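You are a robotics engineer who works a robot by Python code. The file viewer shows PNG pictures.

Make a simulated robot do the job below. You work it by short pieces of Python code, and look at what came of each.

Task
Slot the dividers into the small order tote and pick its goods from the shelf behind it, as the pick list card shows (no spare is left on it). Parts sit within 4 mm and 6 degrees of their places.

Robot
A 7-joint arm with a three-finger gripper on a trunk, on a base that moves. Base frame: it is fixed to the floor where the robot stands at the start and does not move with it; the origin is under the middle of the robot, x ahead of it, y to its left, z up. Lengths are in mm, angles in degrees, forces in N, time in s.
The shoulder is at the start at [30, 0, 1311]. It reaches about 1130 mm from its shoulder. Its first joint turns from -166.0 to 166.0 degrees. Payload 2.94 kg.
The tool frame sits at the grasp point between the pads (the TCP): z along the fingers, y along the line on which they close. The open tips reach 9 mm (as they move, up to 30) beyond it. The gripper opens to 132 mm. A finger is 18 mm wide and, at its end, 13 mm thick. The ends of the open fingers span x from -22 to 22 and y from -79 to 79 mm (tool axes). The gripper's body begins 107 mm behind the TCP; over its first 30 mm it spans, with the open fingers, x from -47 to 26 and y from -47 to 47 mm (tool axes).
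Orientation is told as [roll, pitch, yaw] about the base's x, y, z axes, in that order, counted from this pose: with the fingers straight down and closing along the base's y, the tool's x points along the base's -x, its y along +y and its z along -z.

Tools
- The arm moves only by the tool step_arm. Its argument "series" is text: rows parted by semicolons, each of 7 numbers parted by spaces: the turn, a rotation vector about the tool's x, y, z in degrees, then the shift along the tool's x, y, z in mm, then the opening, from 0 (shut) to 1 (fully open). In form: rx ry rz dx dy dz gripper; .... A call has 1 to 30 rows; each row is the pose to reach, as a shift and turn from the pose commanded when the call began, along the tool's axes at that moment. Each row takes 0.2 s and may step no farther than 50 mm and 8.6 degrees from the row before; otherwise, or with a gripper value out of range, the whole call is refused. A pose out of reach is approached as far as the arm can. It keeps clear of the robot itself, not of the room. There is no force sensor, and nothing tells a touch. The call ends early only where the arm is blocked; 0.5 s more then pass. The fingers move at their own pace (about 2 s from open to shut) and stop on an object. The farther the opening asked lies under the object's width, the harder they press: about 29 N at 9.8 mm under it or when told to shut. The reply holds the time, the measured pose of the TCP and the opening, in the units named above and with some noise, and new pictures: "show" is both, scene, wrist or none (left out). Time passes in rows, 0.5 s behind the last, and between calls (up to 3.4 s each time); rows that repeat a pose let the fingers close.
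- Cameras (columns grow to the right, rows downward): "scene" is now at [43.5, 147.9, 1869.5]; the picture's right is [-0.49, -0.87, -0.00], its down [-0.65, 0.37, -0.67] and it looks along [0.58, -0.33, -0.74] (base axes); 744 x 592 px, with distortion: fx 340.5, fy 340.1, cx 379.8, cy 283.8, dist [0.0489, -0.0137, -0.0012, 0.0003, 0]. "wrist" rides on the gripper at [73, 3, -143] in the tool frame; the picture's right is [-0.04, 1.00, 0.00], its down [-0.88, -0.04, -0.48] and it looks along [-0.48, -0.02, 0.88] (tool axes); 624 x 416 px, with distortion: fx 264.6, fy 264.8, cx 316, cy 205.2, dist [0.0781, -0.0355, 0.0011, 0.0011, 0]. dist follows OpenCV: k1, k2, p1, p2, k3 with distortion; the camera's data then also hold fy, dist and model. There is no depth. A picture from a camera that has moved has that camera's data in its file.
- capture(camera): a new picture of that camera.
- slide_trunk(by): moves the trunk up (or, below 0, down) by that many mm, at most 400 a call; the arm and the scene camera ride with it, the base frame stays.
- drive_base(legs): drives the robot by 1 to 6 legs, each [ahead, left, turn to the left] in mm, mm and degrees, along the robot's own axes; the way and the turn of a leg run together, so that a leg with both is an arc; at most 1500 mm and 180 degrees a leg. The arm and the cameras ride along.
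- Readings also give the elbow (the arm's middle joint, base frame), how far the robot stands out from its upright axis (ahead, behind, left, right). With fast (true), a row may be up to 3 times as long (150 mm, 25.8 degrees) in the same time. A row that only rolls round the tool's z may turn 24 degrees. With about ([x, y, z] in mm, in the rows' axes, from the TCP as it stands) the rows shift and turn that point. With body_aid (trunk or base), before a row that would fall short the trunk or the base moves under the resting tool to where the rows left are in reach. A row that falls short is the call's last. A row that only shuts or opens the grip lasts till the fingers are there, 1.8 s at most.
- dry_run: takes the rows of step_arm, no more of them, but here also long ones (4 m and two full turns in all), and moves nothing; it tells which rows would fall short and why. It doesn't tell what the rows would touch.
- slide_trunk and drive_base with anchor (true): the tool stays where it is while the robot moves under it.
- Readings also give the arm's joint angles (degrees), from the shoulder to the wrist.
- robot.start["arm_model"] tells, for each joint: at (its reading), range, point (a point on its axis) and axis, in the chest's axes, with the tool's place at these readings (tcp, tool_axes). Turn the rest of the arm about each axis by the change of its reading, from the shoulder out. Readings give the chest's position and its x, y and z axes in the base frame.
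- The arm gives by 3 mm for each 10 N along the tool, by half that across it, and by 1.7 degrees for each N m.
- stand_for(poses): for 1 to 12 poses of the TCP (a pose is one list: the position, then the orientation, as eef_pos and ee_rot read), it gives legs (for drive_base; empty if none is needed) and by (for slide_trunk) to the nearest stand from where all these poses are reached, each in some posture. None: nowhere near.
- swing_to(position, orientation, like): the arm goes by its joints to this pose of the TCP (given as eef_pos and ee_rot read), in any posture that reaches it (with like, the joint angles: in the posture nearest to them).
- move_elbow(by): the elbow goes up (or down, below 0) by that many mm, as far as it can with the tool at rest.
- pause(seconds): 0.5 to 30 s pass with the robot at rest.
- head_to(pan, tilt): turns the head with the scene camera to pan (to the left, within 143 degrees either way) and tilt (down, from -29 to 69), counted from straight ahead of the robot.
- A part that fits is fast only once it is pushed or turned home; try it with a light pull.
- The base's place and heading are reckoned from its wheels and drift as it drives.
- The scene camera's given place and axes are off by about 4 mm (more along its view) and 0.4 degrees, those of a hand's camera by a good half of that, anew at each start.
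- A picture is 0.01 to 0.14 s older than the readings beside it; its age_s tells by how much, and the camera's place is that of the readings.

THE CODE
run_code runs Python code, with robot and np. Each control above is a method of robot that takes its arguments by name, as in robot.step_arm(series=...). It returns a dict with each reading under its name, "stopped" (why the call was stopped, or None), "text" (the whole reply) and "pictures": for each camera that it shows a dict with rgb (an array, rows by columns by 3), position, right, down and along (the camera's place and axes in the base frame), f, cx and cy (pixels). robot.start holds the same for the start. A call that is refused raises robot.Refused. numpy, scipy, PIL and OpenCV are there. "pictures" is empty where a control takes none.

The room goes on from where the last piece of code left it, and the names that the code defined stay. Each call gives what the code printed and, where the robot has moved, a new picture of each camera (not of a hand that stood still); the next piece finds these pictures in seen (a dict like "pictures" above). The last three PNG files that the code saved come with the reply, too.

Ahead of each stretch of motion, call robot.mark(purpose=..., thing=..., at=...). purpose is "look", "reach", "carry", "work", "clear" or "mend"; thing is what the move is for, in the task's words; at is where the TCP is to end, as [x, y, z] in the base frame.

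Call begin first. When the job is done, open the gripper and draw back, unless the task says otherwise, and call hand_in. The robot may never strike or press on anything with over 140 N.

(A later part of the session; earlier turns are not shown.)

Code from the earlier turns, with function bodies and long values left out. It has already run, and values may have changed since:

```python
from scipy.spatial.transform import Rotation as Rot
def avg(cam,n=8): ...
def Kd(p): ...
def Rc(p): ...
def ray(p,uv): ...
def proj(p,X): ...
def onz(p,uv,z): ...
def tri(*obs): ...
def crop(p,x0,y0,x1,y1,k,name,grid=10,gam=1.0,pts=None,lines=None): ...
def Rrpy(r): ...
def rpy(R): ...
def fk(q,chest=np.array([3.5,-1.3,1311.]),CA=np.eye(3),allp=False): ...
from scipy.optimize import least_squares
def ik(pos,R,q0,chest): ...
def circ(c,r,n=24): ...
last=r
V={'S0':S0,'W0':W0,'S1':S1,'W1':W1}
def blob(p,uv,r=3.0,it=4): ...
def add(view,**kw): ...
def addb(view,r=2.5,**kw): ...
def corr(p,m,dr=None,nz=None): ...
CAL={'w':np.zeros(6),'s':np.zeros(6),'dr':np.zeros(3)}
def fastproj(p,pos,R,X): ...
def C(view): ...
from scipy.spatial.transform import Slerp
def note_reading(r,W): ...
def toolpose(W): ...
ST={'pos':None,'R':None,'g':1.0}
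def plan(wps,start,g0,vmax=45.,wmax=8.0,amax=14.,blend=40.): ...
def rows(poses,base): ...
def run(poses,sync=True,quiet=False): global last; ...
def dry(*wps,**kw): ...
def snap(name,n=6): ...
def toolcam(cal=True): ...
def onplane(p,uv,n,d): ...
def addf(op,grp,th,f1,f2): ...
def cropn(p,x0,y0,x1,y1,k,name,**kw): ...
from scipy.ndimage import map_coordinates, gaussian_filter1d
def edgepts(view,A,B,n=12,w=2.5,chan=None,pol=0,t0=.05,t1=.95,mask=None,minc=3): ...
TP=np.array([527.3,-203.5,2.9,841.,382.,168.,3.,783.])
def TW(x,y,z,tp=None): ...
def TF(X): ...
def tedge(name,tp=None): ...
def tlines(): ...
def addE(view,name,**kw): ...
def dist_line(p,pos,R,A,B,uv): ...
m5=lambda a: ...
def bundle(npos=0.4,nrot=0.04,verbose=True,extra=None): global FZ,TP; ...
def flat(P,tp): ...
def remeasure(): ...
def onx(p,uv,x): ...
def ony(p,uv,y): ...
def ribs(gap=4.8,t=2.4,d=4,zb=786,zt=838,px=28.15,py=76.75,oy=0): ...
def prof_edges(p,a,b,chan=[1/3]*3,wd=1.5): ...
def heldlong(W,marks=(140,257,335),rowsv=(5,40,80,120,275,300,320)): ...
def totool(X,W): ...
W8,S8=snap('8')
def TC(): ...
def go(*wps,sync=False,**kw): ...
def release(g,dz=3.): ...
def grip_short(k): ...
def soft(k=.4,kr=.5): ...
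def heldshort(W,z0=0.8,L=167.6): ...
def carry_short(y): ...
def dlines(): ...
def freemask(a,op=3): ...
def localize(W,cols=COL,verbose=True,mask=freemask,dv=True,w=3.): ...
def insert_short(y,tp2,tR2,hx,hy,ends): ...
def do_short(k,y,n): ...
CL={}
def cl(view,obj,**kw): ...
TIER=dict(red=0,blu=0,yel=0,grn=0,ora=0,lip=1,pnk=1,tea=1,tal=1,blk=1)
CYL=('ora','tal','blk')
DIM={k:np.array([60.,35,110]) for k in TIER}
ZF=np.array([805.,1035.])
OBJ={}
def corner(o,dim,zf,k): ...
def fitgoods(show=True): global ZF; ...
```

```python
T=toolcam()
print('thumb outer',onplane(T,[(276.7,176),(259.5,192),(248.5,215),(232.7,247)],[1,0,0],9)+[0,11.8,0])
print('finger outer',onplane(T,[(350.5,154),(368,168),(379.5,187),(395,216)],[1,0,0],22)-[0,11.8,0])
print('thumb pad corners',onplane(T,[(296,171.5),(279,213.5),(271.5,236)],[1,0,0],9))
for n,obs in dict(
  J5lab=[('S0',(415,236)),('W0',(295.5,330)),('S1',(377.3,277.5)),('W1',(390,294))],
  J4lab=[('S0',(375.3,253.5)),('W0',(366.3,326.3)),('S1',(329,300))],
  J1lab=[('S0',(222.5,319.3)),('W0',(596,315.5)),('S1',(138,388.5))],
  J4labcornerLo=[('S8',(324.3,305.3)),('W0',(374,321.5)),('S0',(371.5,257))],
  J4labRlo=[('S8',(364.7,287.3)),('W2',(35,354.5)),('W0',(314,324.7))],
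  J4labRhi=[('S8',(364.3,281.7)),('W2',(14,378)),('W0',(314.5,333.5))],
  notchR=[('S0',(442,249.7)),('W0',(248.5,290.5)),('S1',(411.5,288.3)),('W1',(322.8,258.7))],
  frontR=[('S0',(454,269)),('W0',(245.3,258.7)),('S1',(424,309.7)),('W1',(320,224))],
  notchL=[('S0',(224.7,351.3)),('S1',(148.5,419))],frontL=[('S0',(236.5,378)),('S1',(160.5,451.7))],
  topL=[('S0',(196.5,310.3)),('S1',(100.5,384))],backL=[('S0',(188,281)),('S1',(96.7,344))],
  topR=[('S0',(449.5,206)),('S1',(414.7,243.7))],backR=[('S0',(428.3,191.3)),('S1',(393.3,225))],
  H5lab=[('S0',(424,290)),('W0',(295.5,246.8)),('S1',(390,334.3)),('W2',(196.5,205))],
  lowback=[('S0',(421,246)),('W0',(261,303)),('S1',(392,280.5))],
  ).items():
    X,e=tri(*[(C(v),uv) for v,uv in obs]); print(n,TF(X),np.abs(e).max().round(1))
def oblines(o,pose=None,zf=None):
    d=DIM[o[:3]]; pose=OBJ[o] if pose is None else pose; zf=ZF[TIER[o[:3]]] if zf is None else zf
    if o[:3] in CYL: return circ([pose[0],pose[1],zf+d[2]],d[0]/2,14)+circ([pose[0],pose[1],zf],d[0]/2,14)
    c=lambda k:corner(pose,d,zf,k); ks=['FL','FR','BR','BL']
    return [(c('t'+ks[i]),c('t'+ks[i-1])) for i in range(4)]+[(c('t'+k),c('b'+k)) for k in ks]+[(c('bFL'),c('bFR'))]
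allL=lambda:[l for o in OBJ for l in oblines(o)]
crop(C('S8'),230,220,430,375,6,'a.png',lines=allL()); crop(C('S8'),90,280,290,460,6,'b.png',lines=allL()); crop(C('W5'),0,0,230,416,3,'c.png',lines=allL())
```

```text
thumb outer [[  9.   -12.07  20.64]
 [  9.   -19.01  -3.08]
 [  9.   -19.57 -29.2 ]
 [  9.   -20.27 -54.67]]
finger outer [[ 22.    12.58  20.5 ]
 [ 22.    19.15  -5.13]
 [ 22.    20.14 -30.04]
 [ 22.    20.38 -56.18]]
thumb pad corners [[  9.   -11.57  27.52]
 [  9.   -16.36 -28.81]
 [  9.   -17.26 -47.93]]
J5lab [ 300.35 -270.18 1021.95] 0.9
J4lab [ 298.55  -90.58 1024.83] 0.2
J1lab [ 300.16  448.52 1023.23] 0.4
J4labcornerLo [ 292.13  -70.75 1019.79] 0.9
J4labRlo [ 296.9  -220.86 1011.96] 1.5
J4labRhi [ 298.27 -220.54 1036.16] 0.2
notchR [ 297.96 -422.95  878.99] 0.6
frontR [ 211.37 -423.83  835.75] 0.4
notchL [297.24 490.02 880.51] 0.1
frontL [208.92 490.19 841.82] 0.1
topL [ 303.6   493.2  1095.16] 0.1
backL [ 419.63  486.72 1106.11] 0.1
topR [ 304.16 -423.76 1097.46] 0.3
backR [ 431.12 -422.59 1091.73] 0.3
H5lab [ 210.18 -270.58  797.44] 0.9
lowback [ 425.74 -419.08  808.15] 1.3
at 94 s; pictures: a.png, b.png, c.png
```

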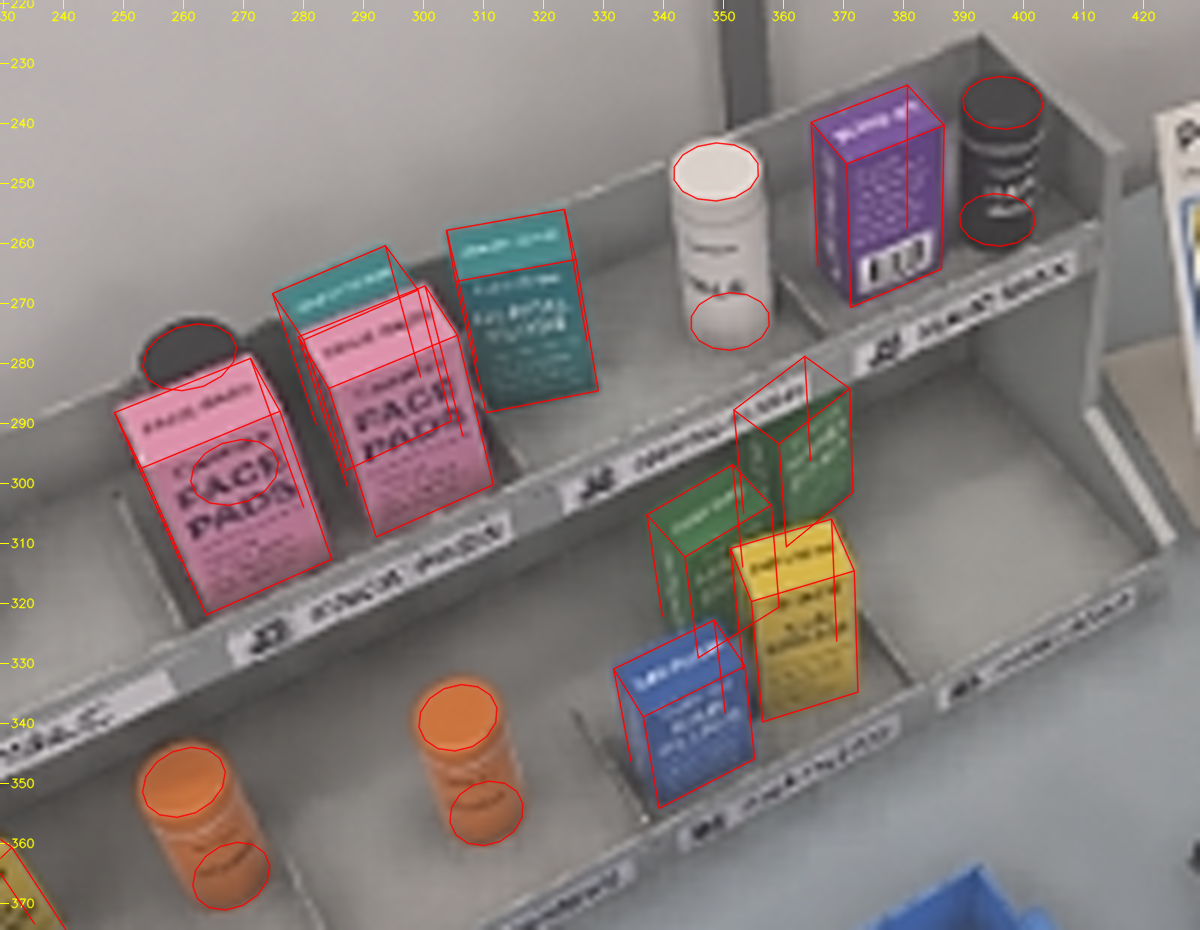

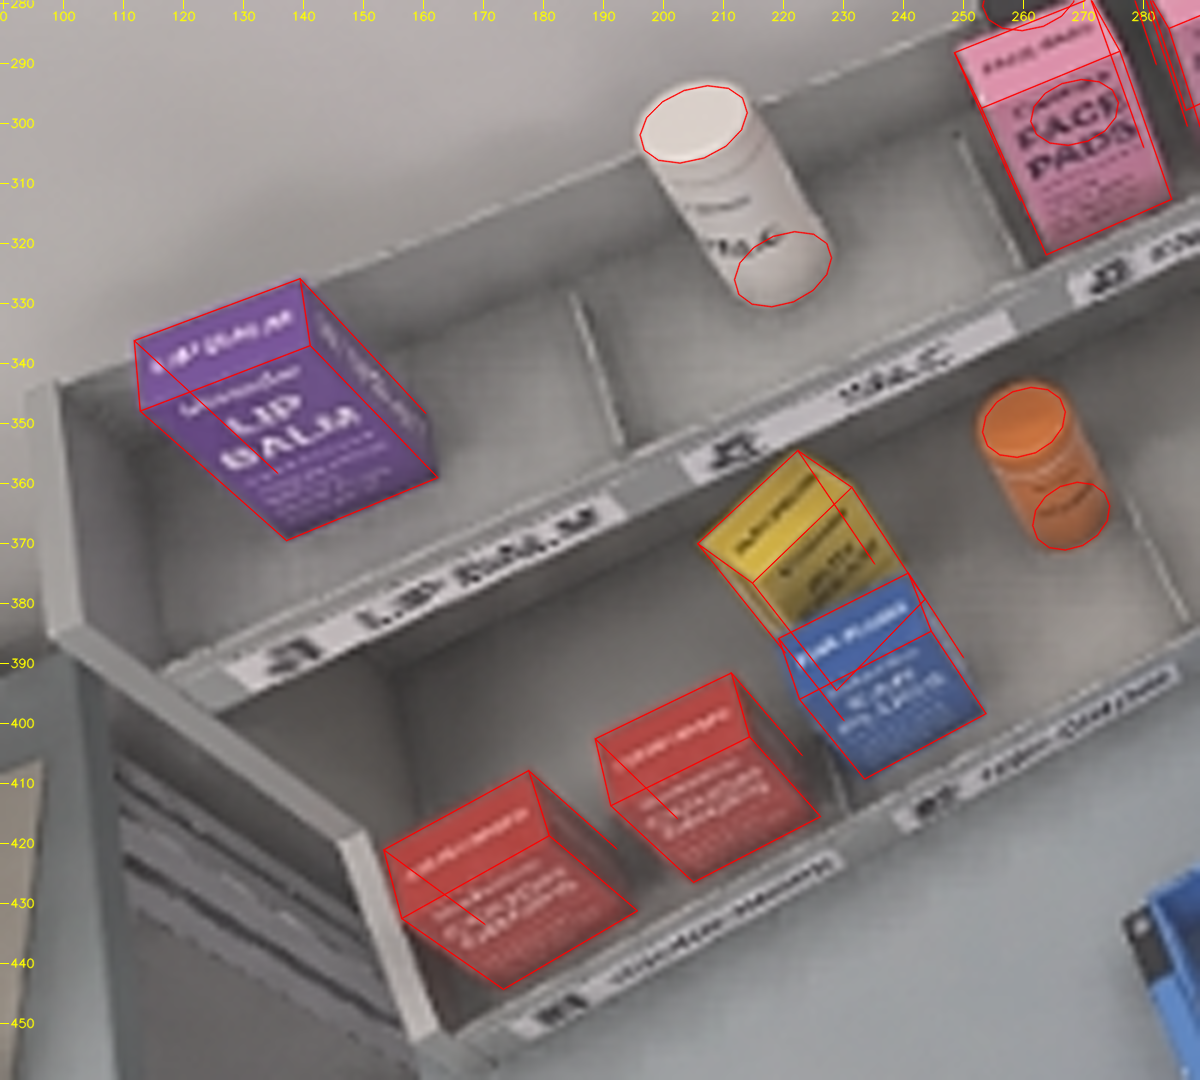

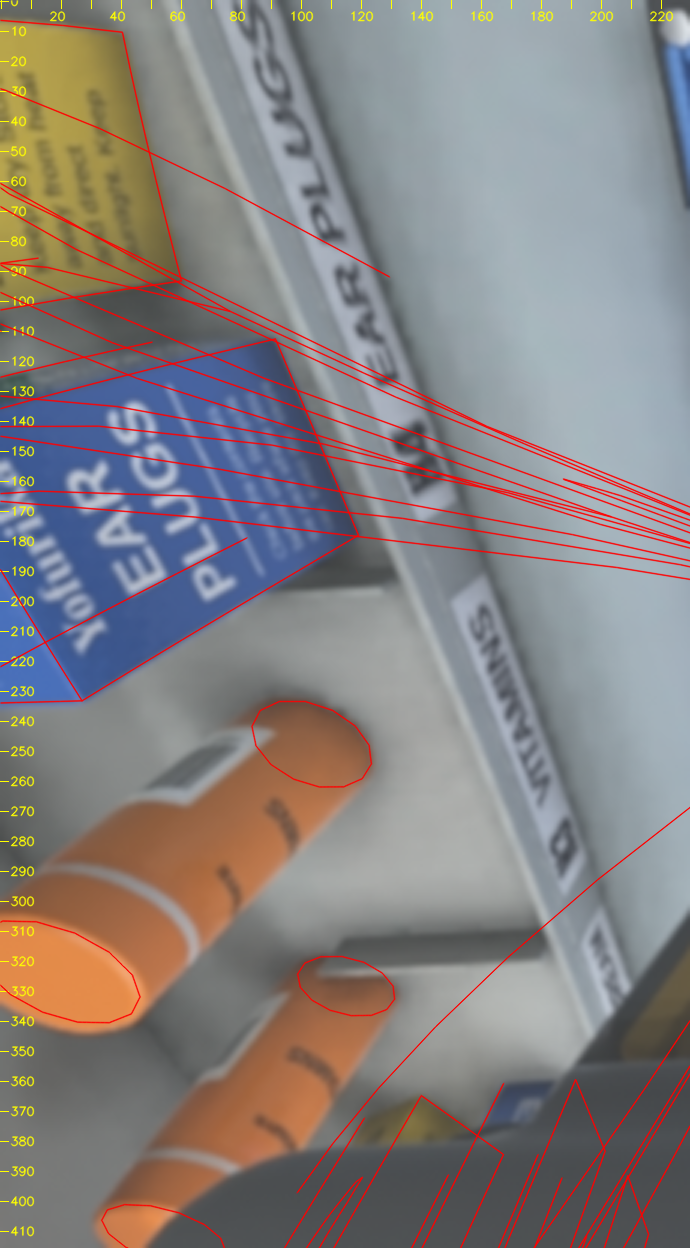

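```python
def tipz(w): return 28.7-(60.5-np.sqrt(60.5**2-(w/2-20.5)**2))
def RZ(a): return Rot.from_euler('z',a,degrees=True).as_matrix()
def BOX(lo_,hi_,R=np.eye(3),p=np.zeros(3)):
    lo_,hi_=np.array(lo_,float),np.array(hi_,float); return ('b',p+R@((lo_+hi_)/2),R,(hi_-lo_)/2)
def handparts(w,p=np.zeros(3),R=np.eye(3),pad=0):
    t=tipz(w); P={}
    for nm,s,hx in (('thumb',-1,9.5),('fing',1,22.5)):
        yy=lambda a,b:sorted((s*a,s*b))
        y=yy(w/2-pad,w/2+13.3+pad); P[nm+'_tip']=BOX([-hx-pad,y[0],t-23],[hx+pad,y[1],t+pad],R,p)
        y=yy(w/2-pad,w/2+20.5+pad); P[nm+'_mid']=BOX([-hx-1-pad,y[0],t-93],[hx+1+pad,y[1],t-23+pad],R,p)
        a=np.array([0,s*31,-114.5]); b=np.array([0,s*(w/2+10.5),t-83]); d=(b-a)/np.linalg.norm(b-a); Rl=np.c_[[1,0,0],np.cross(d,[1,0,0]),d]
        P[nm+'_prox']=('b',p+R@((a+b)/2),R@Rl,np.array([hx+1+pad,11+pad,32]))
    P['body']=BOX([-47,-47,-190],[26,47,-107],R,p); P['cam']=BOX([26,-17,-185],[95,23,-128],R,p); P['wrist']=BOX([-48,-48,-320],[48,48,-190],R,p)
    return P
def TB(lo_,hi_): return BOX(lo_,hi_,RZ(TP[2]),np.r_[TP[:2],0])
ENV={'lowfloor':TB([208,-430,770],[440,497,815]),'lowlip':TB([207,-430,770],[214,497,829]),'over':TB([296,-430,1005],[440,497,1041]),'uplip':TB([296,-430,1005],[302,497,1051]),
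 'back':TB([422,-430,770],[440,497,1103]),'wall':TB([455,-2000,0],[600,2000,3000]),'sideL':TB([296,482,770],[440,498,1100]),'sideR':TB([296,-431,770],[440,-416,1100]),
 'sideL1':TB([207,482,770],[252,498,861]),'sideL2':TB([252,482,770],[297,498,882]),'sideR1':TB([207,-431,770],[297,-416,880]),'tote':TB([-88,-210,770],[88,210,843]),'card':TB([210,-950,770],[380,-465,1050]),'table':TB([-150,-900,700],[460,500,776])}
for i,y in enumerate((-232,-50,128,305)): ENV['sep%d'%i]=TB([214,y-3,800],[297,y+3,833]); ENV['sepu%d'%i]=TB([300,y-3,1030],[385,y+3,1059])
for t in ('ora','tal','blk'): DIM[t][:2]=44
POSE={o:(np.r_[OBJ[o][:2],ZF[TIER[o[:3]]]],RZ(OBJ[o][2])) for o in OBJ}   # bottom centre, axes (x depth, y width, z up)
def solid(o,pose=None):
    p,R=POSE[o] if pose is None else pose; d=DIM[o[:3]]
    return ('c' if o[:3] in CYL else 'b',p+R@[0,0,d[2]/2],R,np.array([d[1]/2,d[0]/2,d[2]/2]))
def sdf(S,X):
    k,c,R,h=S; Y=(X-c)@R
    q=np.abs(Y)-h if k=='b' else np.stack([np.hypot(Y[...,0],Y[...,1])-h[0],np.abs(Y[...,2])-h[2]],-1)
    return np.linalg.norm(np.maximum(q,0),axis=-1)+np.minimum(q.max(-1),0)
def surf(S,st=5.):
    k,c,R,h=S
    if k=='c':
        a=np.linspace(0,2*np.pi,24,endpoint=False); z=np.linspace(-h[2],h[2],int(2*h[2]/st)+2); Y=np.array([[h[0]*np.cos(t),h[0]*np.sin(t),zz] for t in a for zz in z])
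    else:
        g=np.stack(np.meshgrid(*[np.linspace(-x,x,int(2*x/st)+2) for x in h],indexing='ij'),-1).reshape(-1,3); Y=g[(np.abs(np.abs(g)-h)<1e-6).any(1)]
    return c+Y@R.T
def clearance(poses,target=None,held=None,lim=12,sub=3,skip=()):
    """poses: (p,R,g); held: (name,(p,R) in the tool frame,width)"""
    env={**ENV,**{o:solid(o) for o in POSE if not(held and o==held[0])}}; out={}
    ps=[poses[0]]
    for a,b in zip(poses[:-1],poses[1:]):
        sl=Slerp([0,1],Rot.from_matrix([a[1],b[1]]))
        for t in np.linspace(0,1,sub+1)[1:]: ps.append((a[0]+t*(b[0]-a[0]),sl(t).as_matrix(),a[2]+t*(b[2]-a[2])))
    cache={}
    for i,(p,R,g) in enumerate(ps):
        w=round(held[2] if held else g*132)
        if w not in cache:
            parts=handparts(w)
            if held: parts['HELD']=solid(held[0],held[1])
            cache[w]={n:(surf(S,5 if S[3].max()<40 or n=='HELD' else 9),S[1],np.linalg.norm(S[3])) for n,S in parts.items()}
        for n,(Y,c,rad) in cache[w].items():
            cc=p+R@c; X=None
            for e,S in env.items():
                if (n,e) in skip or sdf(S,cc)>rad+lim: continue
                if X is None: X=p+Y@R.T
                d=sdf(S,X).min()
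                if d<lim and d<out.get((n,e),(99,))[0]: out[(n,e)]=(round(float(d),1),round(i/sub,1))
    return dict(sorted(out.items(),key=lambda kv:kv[1][0]))
def occluded(cam,X,solids,eps=1.5):
    X=np.atleast_2d(X); out=np.zeros(len(X),bool)
    for i,x in enumerate(X):
        L=np.linalg.norm(x-cam); pts=x+np.arange(4,L-5,3.)[:,None]*((cam-x)/L)
        for S in solids:
            if sdf(S,pts).min()<0: out[i]=True;break
    return out
def objedges(o,pose,dim,cam):
    """sample points (object frame) with tangents, on edges that face the camera"""
    p,R=pose; c=R.T@(cam-p); hx,hy,H=dim[1]/2,dim[0]/2,dim[2]; E=[]
    if o[:3] in CYL:
        a0=np.arctan2(c[1],c[0]); da=np.arccos(min(1,hx/np.hypot(c[0],c[1])))
        for a in np.linspace(0,2*np.pi,20,endpoint=False):
            if c[2]>H or np.cos(a-a0)>np.cos(da): E.append(('top',np.array([np.cos(a),np.sin(a),1]),np.array([-np.sin(a),np.cos(a),0])))
            if np.cos(a-a0)>np.cos(da)+.05: E.append(('bot',np.array([np.cos(a),np.sin(a),0]),np.array([-np.sin(a),np.cos(a),0])))
        if da>0.05:
          for s in (-1,1):
            for z in np.linspace(.08,.92,8): E.append(('side%d'%s,np.array([np.cos(a0+s*da),np.sin(a0+s*da),z]),np.array([0,0,1.])))
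        return E
    vis={'F':c[0]<-hx,'B':c[0]>hx,'L':c[1]>hy,'R':c[1]<-hy,'T':c[2]>H,'D':c[2]<0}; sg={'F':(0,-1),'B':(0,1),'L':(1,1),'R':(1,-1),'T':(2,1),'D':(2,0)}
    for f1,f2 in [(a,b) for a in 'FB' for b in 'LR']+[(a,b) for a in 'TD' for b in 'FBLR']:
        if not(vis[f1] or vis[f2]): continue
        ax=3-sg[f1][0]-sg[f2][0]
        for t in np.linspace(.1,.9,7):
            u=np.zeros(3); u[sg[f1][0]]=sg[f1][1]; u[sg[f2][0]]=sg[f2][1]; u[ax]=t if ax==2 else 2*t-1; E.append((f1+f2+('c' if vis[f1] and vis[f2] else ''),u,np.eye(3)[ax]))
    return E
def opt(pose,dim,u): return pose[0]+pose[1]@(u*np.array([dim[1]/2,dim[0]/2,dim[2]]))
def fitobj(o,cams,pose=None,sig=(3,3,1,3,.01,.01),sdim=(.01,.01,.01),wins=(7,4,2.5),verbose=True,others=True):
    """cams: list of (corrected picture, hand solids); returns pose, dim"""
    pose0=POSE[o] if pose is None else pose; dim0=DIM[o[:3]].copy(); x=np.zeros(9); sg=np.r_[sig,sdim]; cyl=o[:3] in CYL
    def mk(x):
        d=dim0+x[6:]
        if cyl: d[1]=d[0]
        Rn=pose0[1]@Rot.from_rotvec(np.radians([x[4],x[5],x[3]])).as_matrix(); top=pose0[0]+pose0[1]@(x[:3]+[0,0,dim0[2]])
        return (top-Rn@[0,0,dim0[2]],Rn),d
    env=([solid(k) for k in POSE if k!=o]+[S for k,S in ENV.items() if k not in('lowfloor','table','card','wall')]) if others else []
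    for w in wins:
        pose,dim=mk(x); M=[]
        for ci,(q,hs) in enumerate(cams):
            img=q['rgbf'] if 'rgbf' in q else q['rgb'].astype(float); Rq=Rc(q); ww=w if q['f']<300 else min(w,2.)
            for nm,u,tg in objedges(o,pose,dim,q['position']):
                X=opt(pose,dim,u)
                if (X-q['position'])@q['along']<30: continue
                a,b=fastproj(q,q['position'],Rq,np.array([X,X+pose[1]@tg*.5])); d=(b-a)/(np.linalg.norm(b-a)+1e-9); n=np.array([-d[1],d[0]])
                if not(ww+3<a[0]<img.shape[1]-ww-3 and ww+3<a[1]<(343 if q['f']<300 else 585)): continue
                if occluded(q['position'],X,hs+env)[0]: continue
                s=np.arange(-ww-1.5,ww+1.51,.2); pr=np.array([np.mean([map_coordinates(img[...,c],[a[1]+s*n[1]+k*d[1],a[0]+s*n[0]+k*d[0]],order=1,mode='nearest') for k in (-1.5,0,1.5)],0) for c in range(3)])
                g=gaussian_filter1d(pr,3.5,order=1,axis=1,mode='nearest')*5; gm=g.mean(0); G=np.sqrt(gm**2+2*((g-gm)**2).sum(0)); G=G*np.exp(-.5*(s/(1.2*ww))**2); G[np.abs(s)>ww]=0; i=G.argmax()
                if G[i]<2.5 or abs(s[i])>ww-.3: continue
                M.append((ci,nm,u,n,a+s[i]*n))
        def f(x):
            pose,dim=mk(x); res=[x/sg]
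            for ci,(q,hs) in enumerate(cams):
                m=[k for k in M if k[0]==ci]
                if not m: continue
                uv=fastproj(q,q['position'],RQ[ci],np.array([opt(pose,dim,k[2]) for k in m])); e=((uv-np.array([k[4] for k in m]))*np.array([k[3] for k in m])).sum(1)
                z=e/1.0; res.append(z/(1+(z/(.3*w+.2))**2)**.35)
            return np.concatenate(res)
        RQ=[Rc(q) for q,_ in cams]; s_=least_squares(f,x,x_scale=sg); x=s_.x
    pose,dim=mk(x); r=f(x)[9:]; sd=np.sqrt(np.diag(np.linalg.inv(s_.jac.T@s_.jac)))
    if verbose:
        names=[(k[0],k[1]) for ci in range(len(cams)) for k in M if k[0]==ci]
        print(o,'shift',x[:6],'sd',sd[:6],'dim',dim,'n',len(M),' '.join('%s%d:%.1f'%(n[1],sum(1 for m in names if m==n),np.median([e for m,e in zip(names,r) if m==n])) for n in sorted(set(names))))
    return pose,dim
def plines(o,pose=None,dim=None):
    pose=POSE[o] if pose is None else pose; dim=DIM[o[:3]] if dim is None else dim; c=lambda *u:opt(pose,dim,np.array(u,float))
    if o[:3] in CYL:
        a=np.linspace(0,2*np.pi,21); return [(c(np.cos(a[i]),np.sin(a[i]),z),c(np.cos(a[i+1]),np.sin(a[i+1]),z)) for z in (0,1) for i in range(20)]
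    ks=[(-1,1),(-1,-1),(1,-1),(1,1)]
    return [(c(*ks[i],z),c(*ks[i-1],z)) for i in range(4) for z in (0,1)]+[(c(*k,0),c(*k,1)) for k in ks]
def wcam(W,w,nz=None):
    q=corr(W,CAL['w'],None,nz); T=toolcam(); R=Rc(q)@Rc(T).T; p=q['position']-R@T['position']
    return q,list(v for k,v in handparts(w,p,R,pad=1.5).items() if k not in('cam','wrist','body'))
for o in POSE:
    cams=[(C('S8'),[]),(C('S0'),[])]+([wcam(V['W5'],3),wcam(V['W6'],3),wcam(V['W2'],59),wcam(V['W9'],3)] if TIER[o[:3]]==0 else [])
    fitobj(o,cams,sig=(3,3,1.5,3,.01,.01),sdim=(2,2,2),wins=(3,2))
```

```text
blk1 shift [ 1.32 -0.27  0.44 -0.   -0.   -0.  ] sd [1.98 0.79 1.36 3.   0.01 0.01] dim [45.24 45.24 89.24] n 38 side-12:0.0 side11:-0.9 top17:-0.0 side-12:0.5 side11:-0.2 top15:-0.1
blk2 shift [-0.66  1.68 -0.26 -0.    0.    0.  ] sd [1.52 1.29 1.31 3.   0.01 0.01] dim [46.01 46.01 91.11] n 80 bot8:-0.5 side-18:-0.1 side18:0.5 top15:-0.3 bot9:-0.4 side-18:-0.1 side17:-0.3 top17:-0.3
blu1 shift [-0.45  0.88  0.17  0.98  0.   -0.  ] sd [0.7  0.37 0.52 0.96 0.01 0.01] dim [63.04 37.62 97.51] n 147 BR7:0.7 DF7:-0.1 DR7:0.4 FL7:0.0 FRc7:-0.1 TB7:-0.3 TFc7:0.4 TL7:0.0 TRc7:-0.3 BL7:-0.3 DF7:0.1 DL7:-0.1 FLc7:0.4 FR7:-0.1 TB7:-0.1 TFc7:0.4 TLc7:0.2 TR7:-0.1 BR1:0.3 DF1:-0.3 DR7:0.2 FRc1:-0.2 BR1:0.3 DF2:0.1 DR7:-0.2 FRc1:-0.2
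blu2 shift [-0.16  0.59  0.21  0.62  0.   -0.  ] sd [0.62 0.23 0.7  0.56 0.01 0.01] dim [63.29 37.49 97.91] n 174 BL7:-0.3 DF7:0.1 DL5:-0.5 FLc7:0.2 FR7:-0.1 TB7:-0.2 TFc7:0.3 TLc7:0.1 TR7:-0.3 BL7:0.1 DF7:0.7 DL7:0.6 FLc6:0.2 FR7:-0.1 TB7:-0.2 TFc7:0.3 TLc7:-0.5 TR7:-0.3 BR2:0.4 DF7:0.0 DR7:0.5 FL7:-0.3 FRc6:-0.1 TFc3:0.1 TL3:0.1 DF5:-0.0 FL3:0.7 FR1:0.8 TB1:-0.3 TFc1:0.6 TR3:-0.3 TFc1:-0.4 TL1:0.2
grn1 shift [-0.08  0.54 -0.44  0.89 -0.   -0.  ] sd [0.66 0.46 0.76 0.89 0.01 0.01] dim [ 61.67  41.42 102.93] n 125 BL4:-0.2 DF1:-0.6 DL3:0.6 FLc4:0.9 FR1:0.1 TB7:-0.1 TFc4:-0.1 TLc7:0.6 TR7:-0.1 BL5:0.0 DL1:-0.2 FLc3:-0.7 FR1:-0.6 TB7:-0.1 TFc5:0.1 TLc7:-0.6 TR7:0.1 TB2:0.3 TR1:-0.6 BL1:0.4 BR7:0.1 DF2:-0.3 DR7:-0.1 FRc3:0.1 TB7:-0.0 TFc6:0.2 TL7:0.0 TRc7:0.0 DF1:-0.1
grn2 shift [-0.74  0.56  0.37  1.45  0.    0.  ] sd [0.92 0.35 0.83 0.74 0.01 0.01] dim [ 60.79  39.99 103.55] n 103 BL1:0.9 DF4:0.3 FLc6:-0.2 FR7:-0.1 TFc2:0.1 BL1:0.6 FLc5:-0.2 FR6:0.3 TFc6:0.3 TLc3:0.6 TR1:0.1 BL1:-0.9 DF2:-0.1 FR1:0.3 BR6:-0.1 DF7:0.0 DR7:0.5 FL7:0.2 FRc7:0.0 TB5:-0.0 TFc7:-0.3 TL7:-0.2 TRc4:-0.4
lip1 shift [ 0.1   0.11 -0.98  0.78 -0.   -0.  ] sd [1.22 0.43 1.18 1.11 0.01 0.01] dim [ 59.43  38.81 107.19] n 120 BR6:0.8 DF7:-0.1 DR7:-0.5 FL7:-0.3 FRc4:-0.4 TB7:-0.1 TFc7:0.8 TL7:0.2 TRc7:-0.1 BR7:0.4 DF7:0.1 DR7:0.1 FL6:0.1 FRc7:0.1 TB7:0.1 TFc6:0.9 TL7:0.1 TRc7:-0.1
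lip2 shift [ 1.63 -0.77  0.3   2.04  0.   -0.  ] sd [1.52 1.05 1.29 1.57 0.01 0.01] dim [ 58.76  38.43 106.96] n 121 BL7:0.1 DF7:-0.6 DL6:-0.1 FLc5:-0.6 FR7:0.1 TB7:0.1 TFc7:0.1 TLc7:-0.3 TR7:0.1 BL7:0.1 DF7:-0.6 DL7:0.5 FLc7:0.2 FR7:-0.5 TB7:-0.3 TFc5:0.3 TLc7:-0.1 TR7:-0.1
ora1 shift [ 0.36  0.73  1.27  0.    0.   -0.  ] sd [0.58 0.39 0.59 3.   0.01 0.01] dim [ 45.46  45.46 100.81] n 119 bot9:0.3 side-18:0.0 side18:-0.3 top20:-0.1 bot9:0.1 side-18:0.0 side18:0.1 top20:-0.1 bot6:0.1 side-11:0.0 side12:-0.3 bot6:0.2 side-14:0.4 side13:0.6 bot4:0.1 side-13:0.3
ora2 shift [ 0.31  0.69  1.53  0.   -0.   -0.  ] sd [0.51 0.29 0.53 3.   0.01 0.01] dim [ 45.68  45.68 100.54] n 145 bot10:0.3 side-18:-0.2 side18:0.1 top20:-0.0 bot10:0.1 side-18:-0.2 side18:0.1 top20:-0.0 bot9:-0.2 side-18:0.1 side16:0.2 top12:-0.2 bot9:0.1 side-14:0.4 side11:-0.2 bot4:0.4
pnk1 shift [-0.34 -0.92 -1.02 -0.8  -0.    0.  ] sd [1.39 0.44 1.27 1.13 0.01 0.01] dim [ 64.18  42.19 113.56] n 121 BL7:-0.2 DF7:0.4 DL7:-0.2 FLc7:-0.0 FR7:-0.3 TB7:-0.5 TFc7:0.5 TLc7:-0.0 TR7:-0.1 BL7:0.2 DF5:0.0 DL6:1.0 FLc5:0.5 FR7:0.2 TB7:-0.1 TFc7:0.4 TLc7:0.3 TR7:0.1
pnk2 shift [-0.55 -0.25 -0.75 -1.51 -0.    0.  ] sd [1.41 0.6  1.28 1.3  0.01 0.01] dim [ 63.72  41.59 113.49] n 118 BL4:-0.8 DF7:0.2 DL7:-0.5 FLc7:0.1 FR7:-0.1 TB7:-0.3 TFc7:0.0 TLc7:0.1 TR7:-0.1 BL6:0.9 DF7:0.2 DL3:-0.8 FLc7:0.1 FR7:0.3 TB7:-0.1 TFc7:0.2 TLc7:0.3 TR7:0.1
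red1 shift [-0.85  0.84 -0.25  0.43  0.   -0.  ] sd [1.07 0.46 1.31 1.13 0.01 0.01] dim [61.91 38.83 98.5 ] n 112 BR7:-0.1 DF7:-0.3 DR7:0.7 FL7:-0.3 FRc7:0.0 TB7:-0.2 TFc7:0.3 TL7:0.4 TRc7:-0.3 DF7:0.1 FL7:0.0 FR7:0.1 TB7:0.0 TFc7:0.3 TL7:0.0 TR7:-0.1
red2 shift [-0.53  0.58 -0.49  0.37  0.   -0.  ] sd [1.07 0.46 1.33 1.2  0.01 0.01] dim [61.1  38.54 97.95] n 109 BR6:0.8 DF7:-0.2 DR5:0.8 FL7:0.0 FRc7:-0.1 TB7:-0.2 TFc7:0.5 TL7:-0.1 TRc7:-0.3 DF7:0.0 FL7:0.3 FR7:-0.1 TB7:-0.2 TFc7:0.2 TL7:0.1 TR7:0.1
tal1 shift [ 1.37 -0.01  0.63 -0.    0.   -0.  ] sd [1.4  0.4  1.26 3.   0.01 0.01] dim [ 46.05  46.05 111.08] n 92 bot10:0.1 side-18:0.3 side18:-0.2 top20:-0.0 bot10:0.1 side-18:0.2 side18:-0.3 top20:-0.1
tal2 shift [ 2.05 -1.05  0.69 -0.   -0.   -0.  ] sd [1.49 0.94 1.31 3.   0.01 0.01] dim [ 45.68  45.68 110.24] n 91 bot10:0.1 side-18:0.3 side18:-0.3 top20:-0.1 bot9:0.4 side-18:0.1 side18:-0.1 top20:-0.1
tea1 shift [ 1.39 -0.14  0.05 -0.82 -0.   -0.  ] sd [1.93 0.82 1.34 1.96 0.01 0.01] dim [60.13 36.9  99.52] n 62 BL4:-0.4 DL2:-0.7 TB7:-0.0 TFc2:-0.3 TLc7:0.2 TR7:-0.1 BL3:0.5 DL3:0.2 FLc6:0.8 TB7:0.1 TLc7:-0.2 TR7:0.1
tea2 shift [-0.34  0.87 -0.38  0.1   0.    0.  ] sd [1.56 0.55 1.29 1.6  0.01 0.01] dim [60.38 38.03 99.84] n 91 DF7:0.1 FL6:0.7 FR7:-0.1 TB7:-0.1 TFc7:-0.1 TL7:-0.3 TR7:-0.1 BL2:0.0 DF6:0.1 FLc1:0.3 FR7:0.1 TB7:-0.1 TFc7:-0.1 TLc6:0.1 TR7:0.1
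yel1 shift [-1.03  0.22  0.68  1.32  0.   -0.  ] sd [1.02 0.44 0.7  1.29 0.01 0.01] dim [ 60.27  40.38 122.62] n 100 BL7:-0.1 FLc3:-0.6 FR7:-0.1 TB7:-0.1 TFc7:0.0 TLc7:0.1 TR7:-0.2 BL7:-0.1 DL3:0.8 FLc3:-0.2 FR5:0.1 TB7:-0.1 TFc7:0.2 TLc7:0.5 TR7:-0.1 DF1:-0.3 DR4:0.1 DF1:0.0 DR3:0.1
yel2 shift [-0.04  0.04 -0.21 -0.15  0.   -0.  ] sd [0.36 0.23 0.58 0.57 0.01 0.01] dim [ 59.8   40.15 123.25] n 178 BL4:-0.4 DF7:-0.1 DL6:-0.3 FLc7:0.1 FR7:-0.1 TB7:-0.1 TFc7:0.3 TLc7:-0.1 TR7:-0.3 BL4:0.0 DF7:-0.1 DL1:-0.3 FLc7:0.3 FR7:-0.1 TB7:-0.1 TFc7:0.4 TLc7:-0.1 TR7:-0.1 BR2:0.2 DF7:0.0 DR5:0.3 FL3:-0.0 FRc2:0.0 TB1:-0.9 TFc1:0.1 TRc4:0.4 FLc1:0.7 FR1:-0.1 BR7:0.1 DR6:-0.1 FRc2:-0.3 TB7:-0.1 TFc2:0.2 TL3:0.3 TRc7:-0.1 BL1:0.2 FLc2:-0.7 FR1:0.8
at 94 s; pictures: none, as the robot has not moved
```

```python
NEW={}
for o in POSE:
    cams=[(C('S8'),[]),(C('S0'),[])]+([wcam(V['W5'],3),wcam(V['W6'],3),wcam(V['W2'],59),wcam(V['W9'],3)] if TIER[o[:3]]==0 else [])
    NEW[o]=fitobj(o,cams,sig=(3,3,.7,3,.01,.01),sdim=(2,2,2),wins=(3,2),verbose=False)
for o in NEW: POSE[o]=NEW[o][0]
for t in DIM: DIM[t]=np.mean([NEW[o][1] for o in NEW if o[:3]==t],0)-[.3,.3,0]; print(t,DIM[t])
RTOTE=RZ(TP[2]); CX=dict(B=56.3,M=0,F=-56.3); CY={1:153.5,2:76.75,3:0,4:-76.75,5:-153.5}; ZT=780.
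def cellpose(c,dx=0,dy=0,dz=0): return TW(CX[c[0]]+dx,CY[int(c[1])]+dy,ZT+dz),RTOTE
def gripdef(o,kind,th,depth,dx=None):
    """tool pose in the pack's frame, and the width gripped"""
    d=DIM[o[:3]]; w=d[0] if kind=='A' else d[1]; dx=9*np.sin(np.radians(th)) if dx is None else dx
    Z=RZ(0 if kind=='A' else 90); R=Z@Rrpy([0,-th,0]); tip=Z@[dx,0,0]+[0,0,d[2]-depth]
    return tip-tipz(w)*R[:,2],R,w
def atpose(pose,gd): return pose[0]+pose[1]@gd[0],pose[1]@gd[1]
def inhand(pose,tool): return tool[1].T@(pose[0]-tool[0]),tool[1].T@pose[1]
def toolfor(pose,ih): R=pose[1]@ih[1].T; return pose[0]-R@ih[0],R
JOBS=[('yel2','B1','A',20,17),('blu2','M4','A',15,19),('grn1','M1','A',45,20),('red1','F4','A',15,19),('red2','F1','A',15,19),('blu1','F2','A',15,16),('yel1','B4','A',50,22),
 ('tal1','B2','B',0,22),('ora2','M2','A',25,20),('tea2','M3','B',0,20),('pnk1','B3','B',0,15),('lip2','F3','B',0,17),('blk2','M5','B',0,19),('lip1','B5','B',28,17),('ora1','F5','A',38,20)]
def now(): return (ST['pos'],ST['R'],ST['g'])
def reach_test(p,R):
    t=robot.dry_run(series=rows([(p,R,.5)],(ST['pos'],ST['R'])))['text']; return t[:230]
keep=dict(POSE)
for o,c,kind,th,dep in JOBS:
    if o[:3] in CYL: POSE[o]=(POSE[o][0],RTOTE)
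    gd=gripdef(o,kind,th,dep); p,R=atpose(POSE[o],gd); g=(gd[2]+11)/132
    cl1={k:v[0] for k,v in clearance([(p-60*R[:,2],R,g),(p-30*R[:,2],R,g),(p,R,g)],lim=12).items() if k[1]!=o}
    POSE[o]=cellpose(c); p2,R2=atpose(POSE[o],gd); g=(gd[2]+7)/132
    cl2={k:v[0] for k,v in clearance([(p2,R2,g),(p2+[0,0,30],R2,g)],lim=7).items() if k[1]!=o}
    print(o,c,'pick',cl1,'\n   place',cl2); print('   ',reach_test(p,R),'|',reach_test(p2,R2))
POSE.update({o:(keep[o][0],RTOTE if o[:3] in CYL else keep[o][1]) for o in keep})
```

```text
red [61.19 38.37 98.16]
blu [62.83 37.33 97.78]
yel [ 59.7   39.96 122.99]
grn [ 60.95  40.42 103.21]
ora [ 45.14  45.14 100.89]
lip [ 58.75  38.33 107.02]
pnk [ 63.62  41.58 113.3 ]
tea [59.94 37.16 99.65]
tal [ 45.57  45.57 110.78]
blk [45.32 45.32 90.18]
yel2 B1 pick {('fing_tip', 'blu2'): 1.3} 
   place {}
    every row is in reach | every row is in reach
blu2 M4 pick {} 
   place {}
    every row is in reach | every row is in reach
grn1 M1 pick {} 
   place {('fing_tip', 'tote'): 4.8}
    every row is in reach | every row is in reach
red1 F4 pick {('thumb_mid', 'red2'): 1.7, ('thumb_tip', 'red2'): 7.7} 
   place {}
    every row is in reach | every row is in reach
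red2 F1 pick {('thumb_mid', 'blu1'): 2.9, ('thumb_tip', 'blu1'): 4.1} 
   place {}
    every row is in reach | every row is in reach
blu1 F2 pick {} 
   place {('fing_tip', 'red2'): -2.1, ('fing_mid', 'red2'): 2.9}
    every row is in reach | every row is in reach
yel1 B4 pick {} 
   place {}
    every row is in reach | every row is in reach
tal1 B2 pick {} 
   place {}
    every row is in reach | every row is in reach
ora2 M2 pick {} 
   place {('fing_mid', 'grn1'): -0.2, ('fing_mid', 'red2'): 6.3, ('fing_mid', 'blu1'): 6.9, ('fing_tip', 'grn1'): 7.0}
    every row is in reach | every row is in reach
tea2 M3 pick {} 
   place {}
    every row is in reach | every row is in reach
pnk1 B3 pick {('thumb_tip', 'blk1'): 8.0} 
   place {('fing_tip', 'tea2'): -0.1}
    every row is in reach | every row is in reach
lip2 F3 pick {} 
   place {('thumb_tip', 'tea2'): 1.9}
    every row is in reach | every row is in reach
blk2 M5 pick {} 
   place {}
    every row is in reach | every row is in reach
lip1 B5 pick {} 
   place {('fing_tip', 'blk2'): -2.2}
    every row is in reach | every row is in reach
ora1 F5 pick {} 
   place {('fing_mid', 'red1'): -0.3, ('fing_tip', 'tote'): 4.2, ('fing_tip', 'red1'): 6.9}
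    every row is in reach | every row is in reach
at 94 s; pictures: scene, wrist
```

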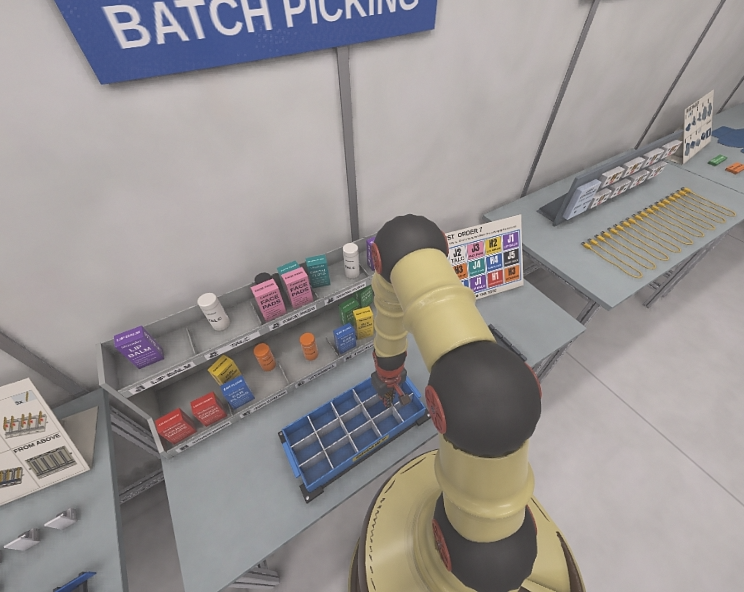

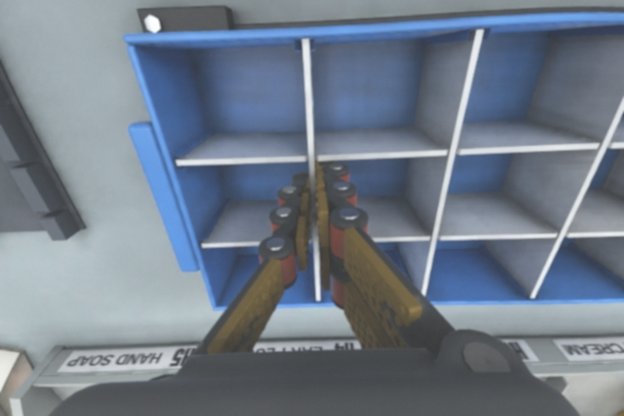

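```python
ST['pos']=ST['pos']+[1.2,-0.5,-0.8]
ST['R']=Rot.from_rotvec(np.radians([-.1,0,.03])).as_matrix()@ST['R']
NAME=dict(red='cough drops (H1)',yel='sun cream (H2)',ora='vitamins (H3)',blu='ear plugs (H4)',grn='hand soap (H5)',lip='lip balm (J1)',tal='talc (J2)',pnk='face pads (J3)',tea='dental floss (J4)',blk='hair wax (J5)')
def checked(ps,held=None,ignore=(),lim=10,need=1.5):
    c={k:v for k,v in clearance([now()]+ps,held=held,lim=lim).items() if k[1] not in ignore and k not in ignore}
    print(len(ps),'rows; clearance',c)
    q=ps if len(ps)<=30 else [ps[int(round(i))] for i in np.linspace(0,len(ps)-1,30)]
    t=robot.dry_run(series=rows(q,(ST['pos'],ST['R'])))['text']
    if 'every row is in reach' not in t: print(t); return False
    return all(v[0]>=need for v in c.values())
o='yel2'; gd=gripdef(o,'A',20,15); G=atpose(POSE[o],gd); gop=(gd[2]+14)/132
robot.mark(purpose='clear',thing='short divider',at=(ST['pos']+[0,0,70]).round().tolist())
release(0.15)
p=ST['pos']; pre=G[0]-60*G[1][:,2]
ps=plan([(p+[0,0,50],ST['R'],0.16,30),(TW(90,-140,1000),Rrpy([0,-12,-3]),.4),(pre,G[1],gop)],now()[:2],ST['g'],blend=[24,60]); ps+=[ps[-1]]
ok=checked(ps,ignore=[('fing_tip','tote'),('thumb_tip','tote'),('fing_mid','tote'),('thumb_mid','tote')])
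if ok:
    robot.mark(purpose='reach',thing=NAME[o[:3]],at=G[0].round().tolist()); run(ps,sync=False)
```

```text
12 rows; clearance {}
t 98.6 stop None pos [ 764.5  -365.63 1009.28] rpy [ -0.2  -20.03  -9.17] err [-3.    0.33  3.68] [-0.19  0.   -0.08] open 74.2 q [13.3, 20.3, 39.4, 89.8, 6.7, 10.2, -10.2] chest [121.1, -228.9, 1310.8]
at 99 s; pictures: scene, wrist
```

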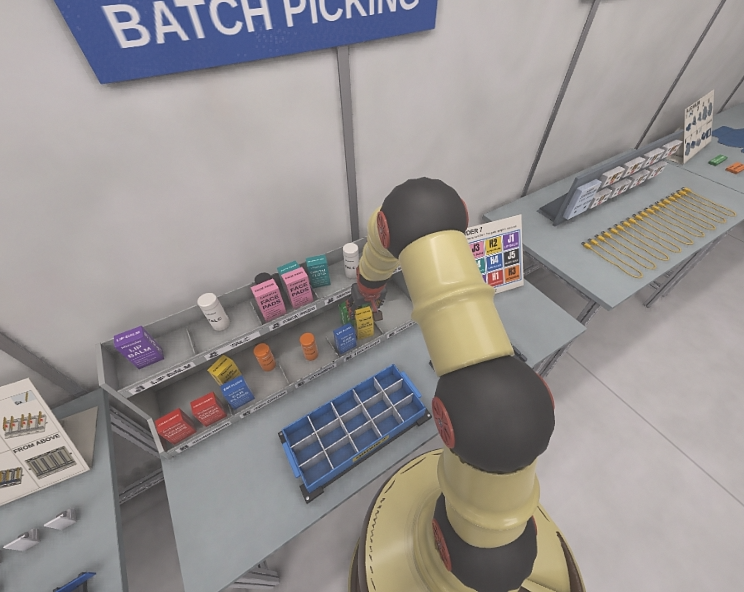

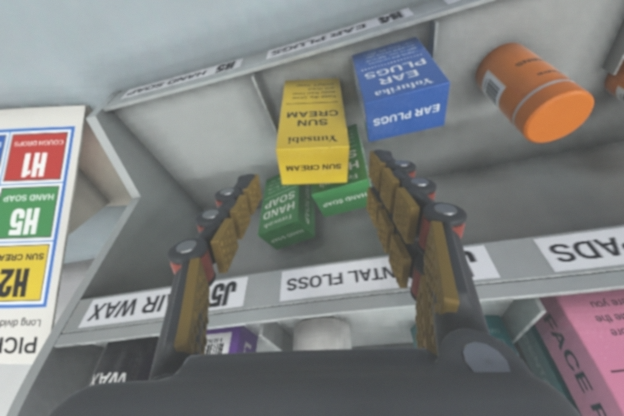

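```python
def look(n=6):
    W=avg('wrist',n); W['open']=last['opening']; return W
W=look(); cam=wcam(W,W['open']); pose,dim=fitobj(o,[cam],sig=(2,2,1,2,.01,.01),sdim=(1,1,1))
crop(cam[0],100,60,540,360,3,'a.png',lines=plines(o,pose,dim)+plines('blu2')+plines('grn1'),grid=20)
```

```text
yel2 shift [ 1.76 -1.41  0.57  0.2  -0.   -0.  ] sd [0.64 0.19 0.89 0.62 0.01 0.01] dim [ 59.99  40.56 123.49] n 49 DF7:-0.0 FL7:-0.2 FR7:-0.0 TB7:-0.2 TFc7:0.0 TL7:0.2 TR7:-0.0
at 99 s; pictures: a.png
```

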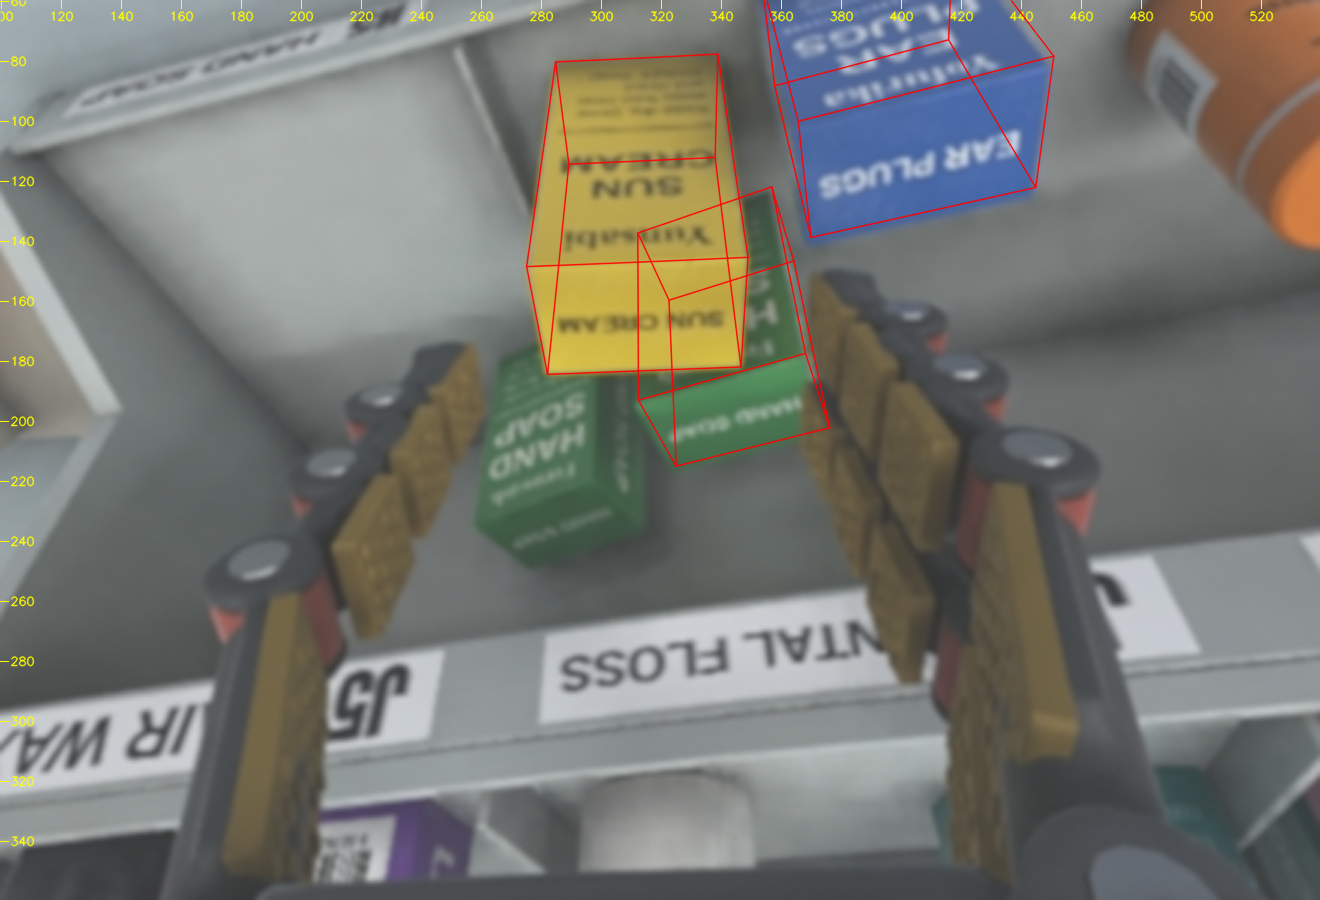

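```python
def camtool(q):
    T=toolcam(); R=Rc(q)@Rc(T).T; return q['position']-R@T['position'],R
print(camtool(cam[0])[0],ST['pos'],ST['mp'],last['eef_pos'])
ST['pos'],ST['R']=camtool(cam[0]); POSE[o]=pose
G=atpose(POSE[o],gd); gop=(gd[2]+12)/132; gc=(gd[2]-8)/132
ps=plan([(G[0],G[1],gop,22)],now()[:2],ST['g']); 
if checked(ps,ignore=[o]):
    ps+=[(G[0],G[1],gop),(G[0],G[1],gc)]; run(ps,sync=False)
    W=look(); cam=wcam(W,W['open']); pose2,dim=fitobj(o,[cam],sig=(2,3,1,3,1,1),sdim=(1,1,1))
    print(inhand(pose2,camtool(cam[0]))[0],inhand(POSE[o],G)[0])
    crop(cam[0],100,60,540,360,3,'a.png',lines=plines(o,pose2,dim),grid=20)
```

```text
[ 764.5  -365.63 1009.28] [ 767.5  -365.96 1005.59] [ 764.5  -365.63 1009.28] [766.1, -366.3, 1007.1]
5 rows; clearance {('fing_tip', 'blu2'): (4.0, 5.0)}
t 100.7 stop None pos [ 791.62 -371.    947.64] rpy [  0.36 -20.07  -8.88] err [ 2.35 -0.09 -2.14] [ 0.32 -0.12  0.19] open 59.2 q [13.5, 28.1, 41.5, 81.9, 13.3, 8.2, -17.2] chest [121.6, -228.9, 1310.8]
yel2 shift [ 0.76  0.45 -0.25  0.36 -0.12  0.64] sd [0.95 0.35 0.86 0.69 0.34 0.33] dim [ 59.02  39.18 122.89] n 36 DF7:0.1 FL6:-0.0 FR7:0.2 TB7:0.1 TFc7:-0.1 TR2:-0.0
[ 42.11  -0.87 125.55] [ 39.83   0.   128.4 ]
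at 101 s; pictures: scene, wrist, a.png
```

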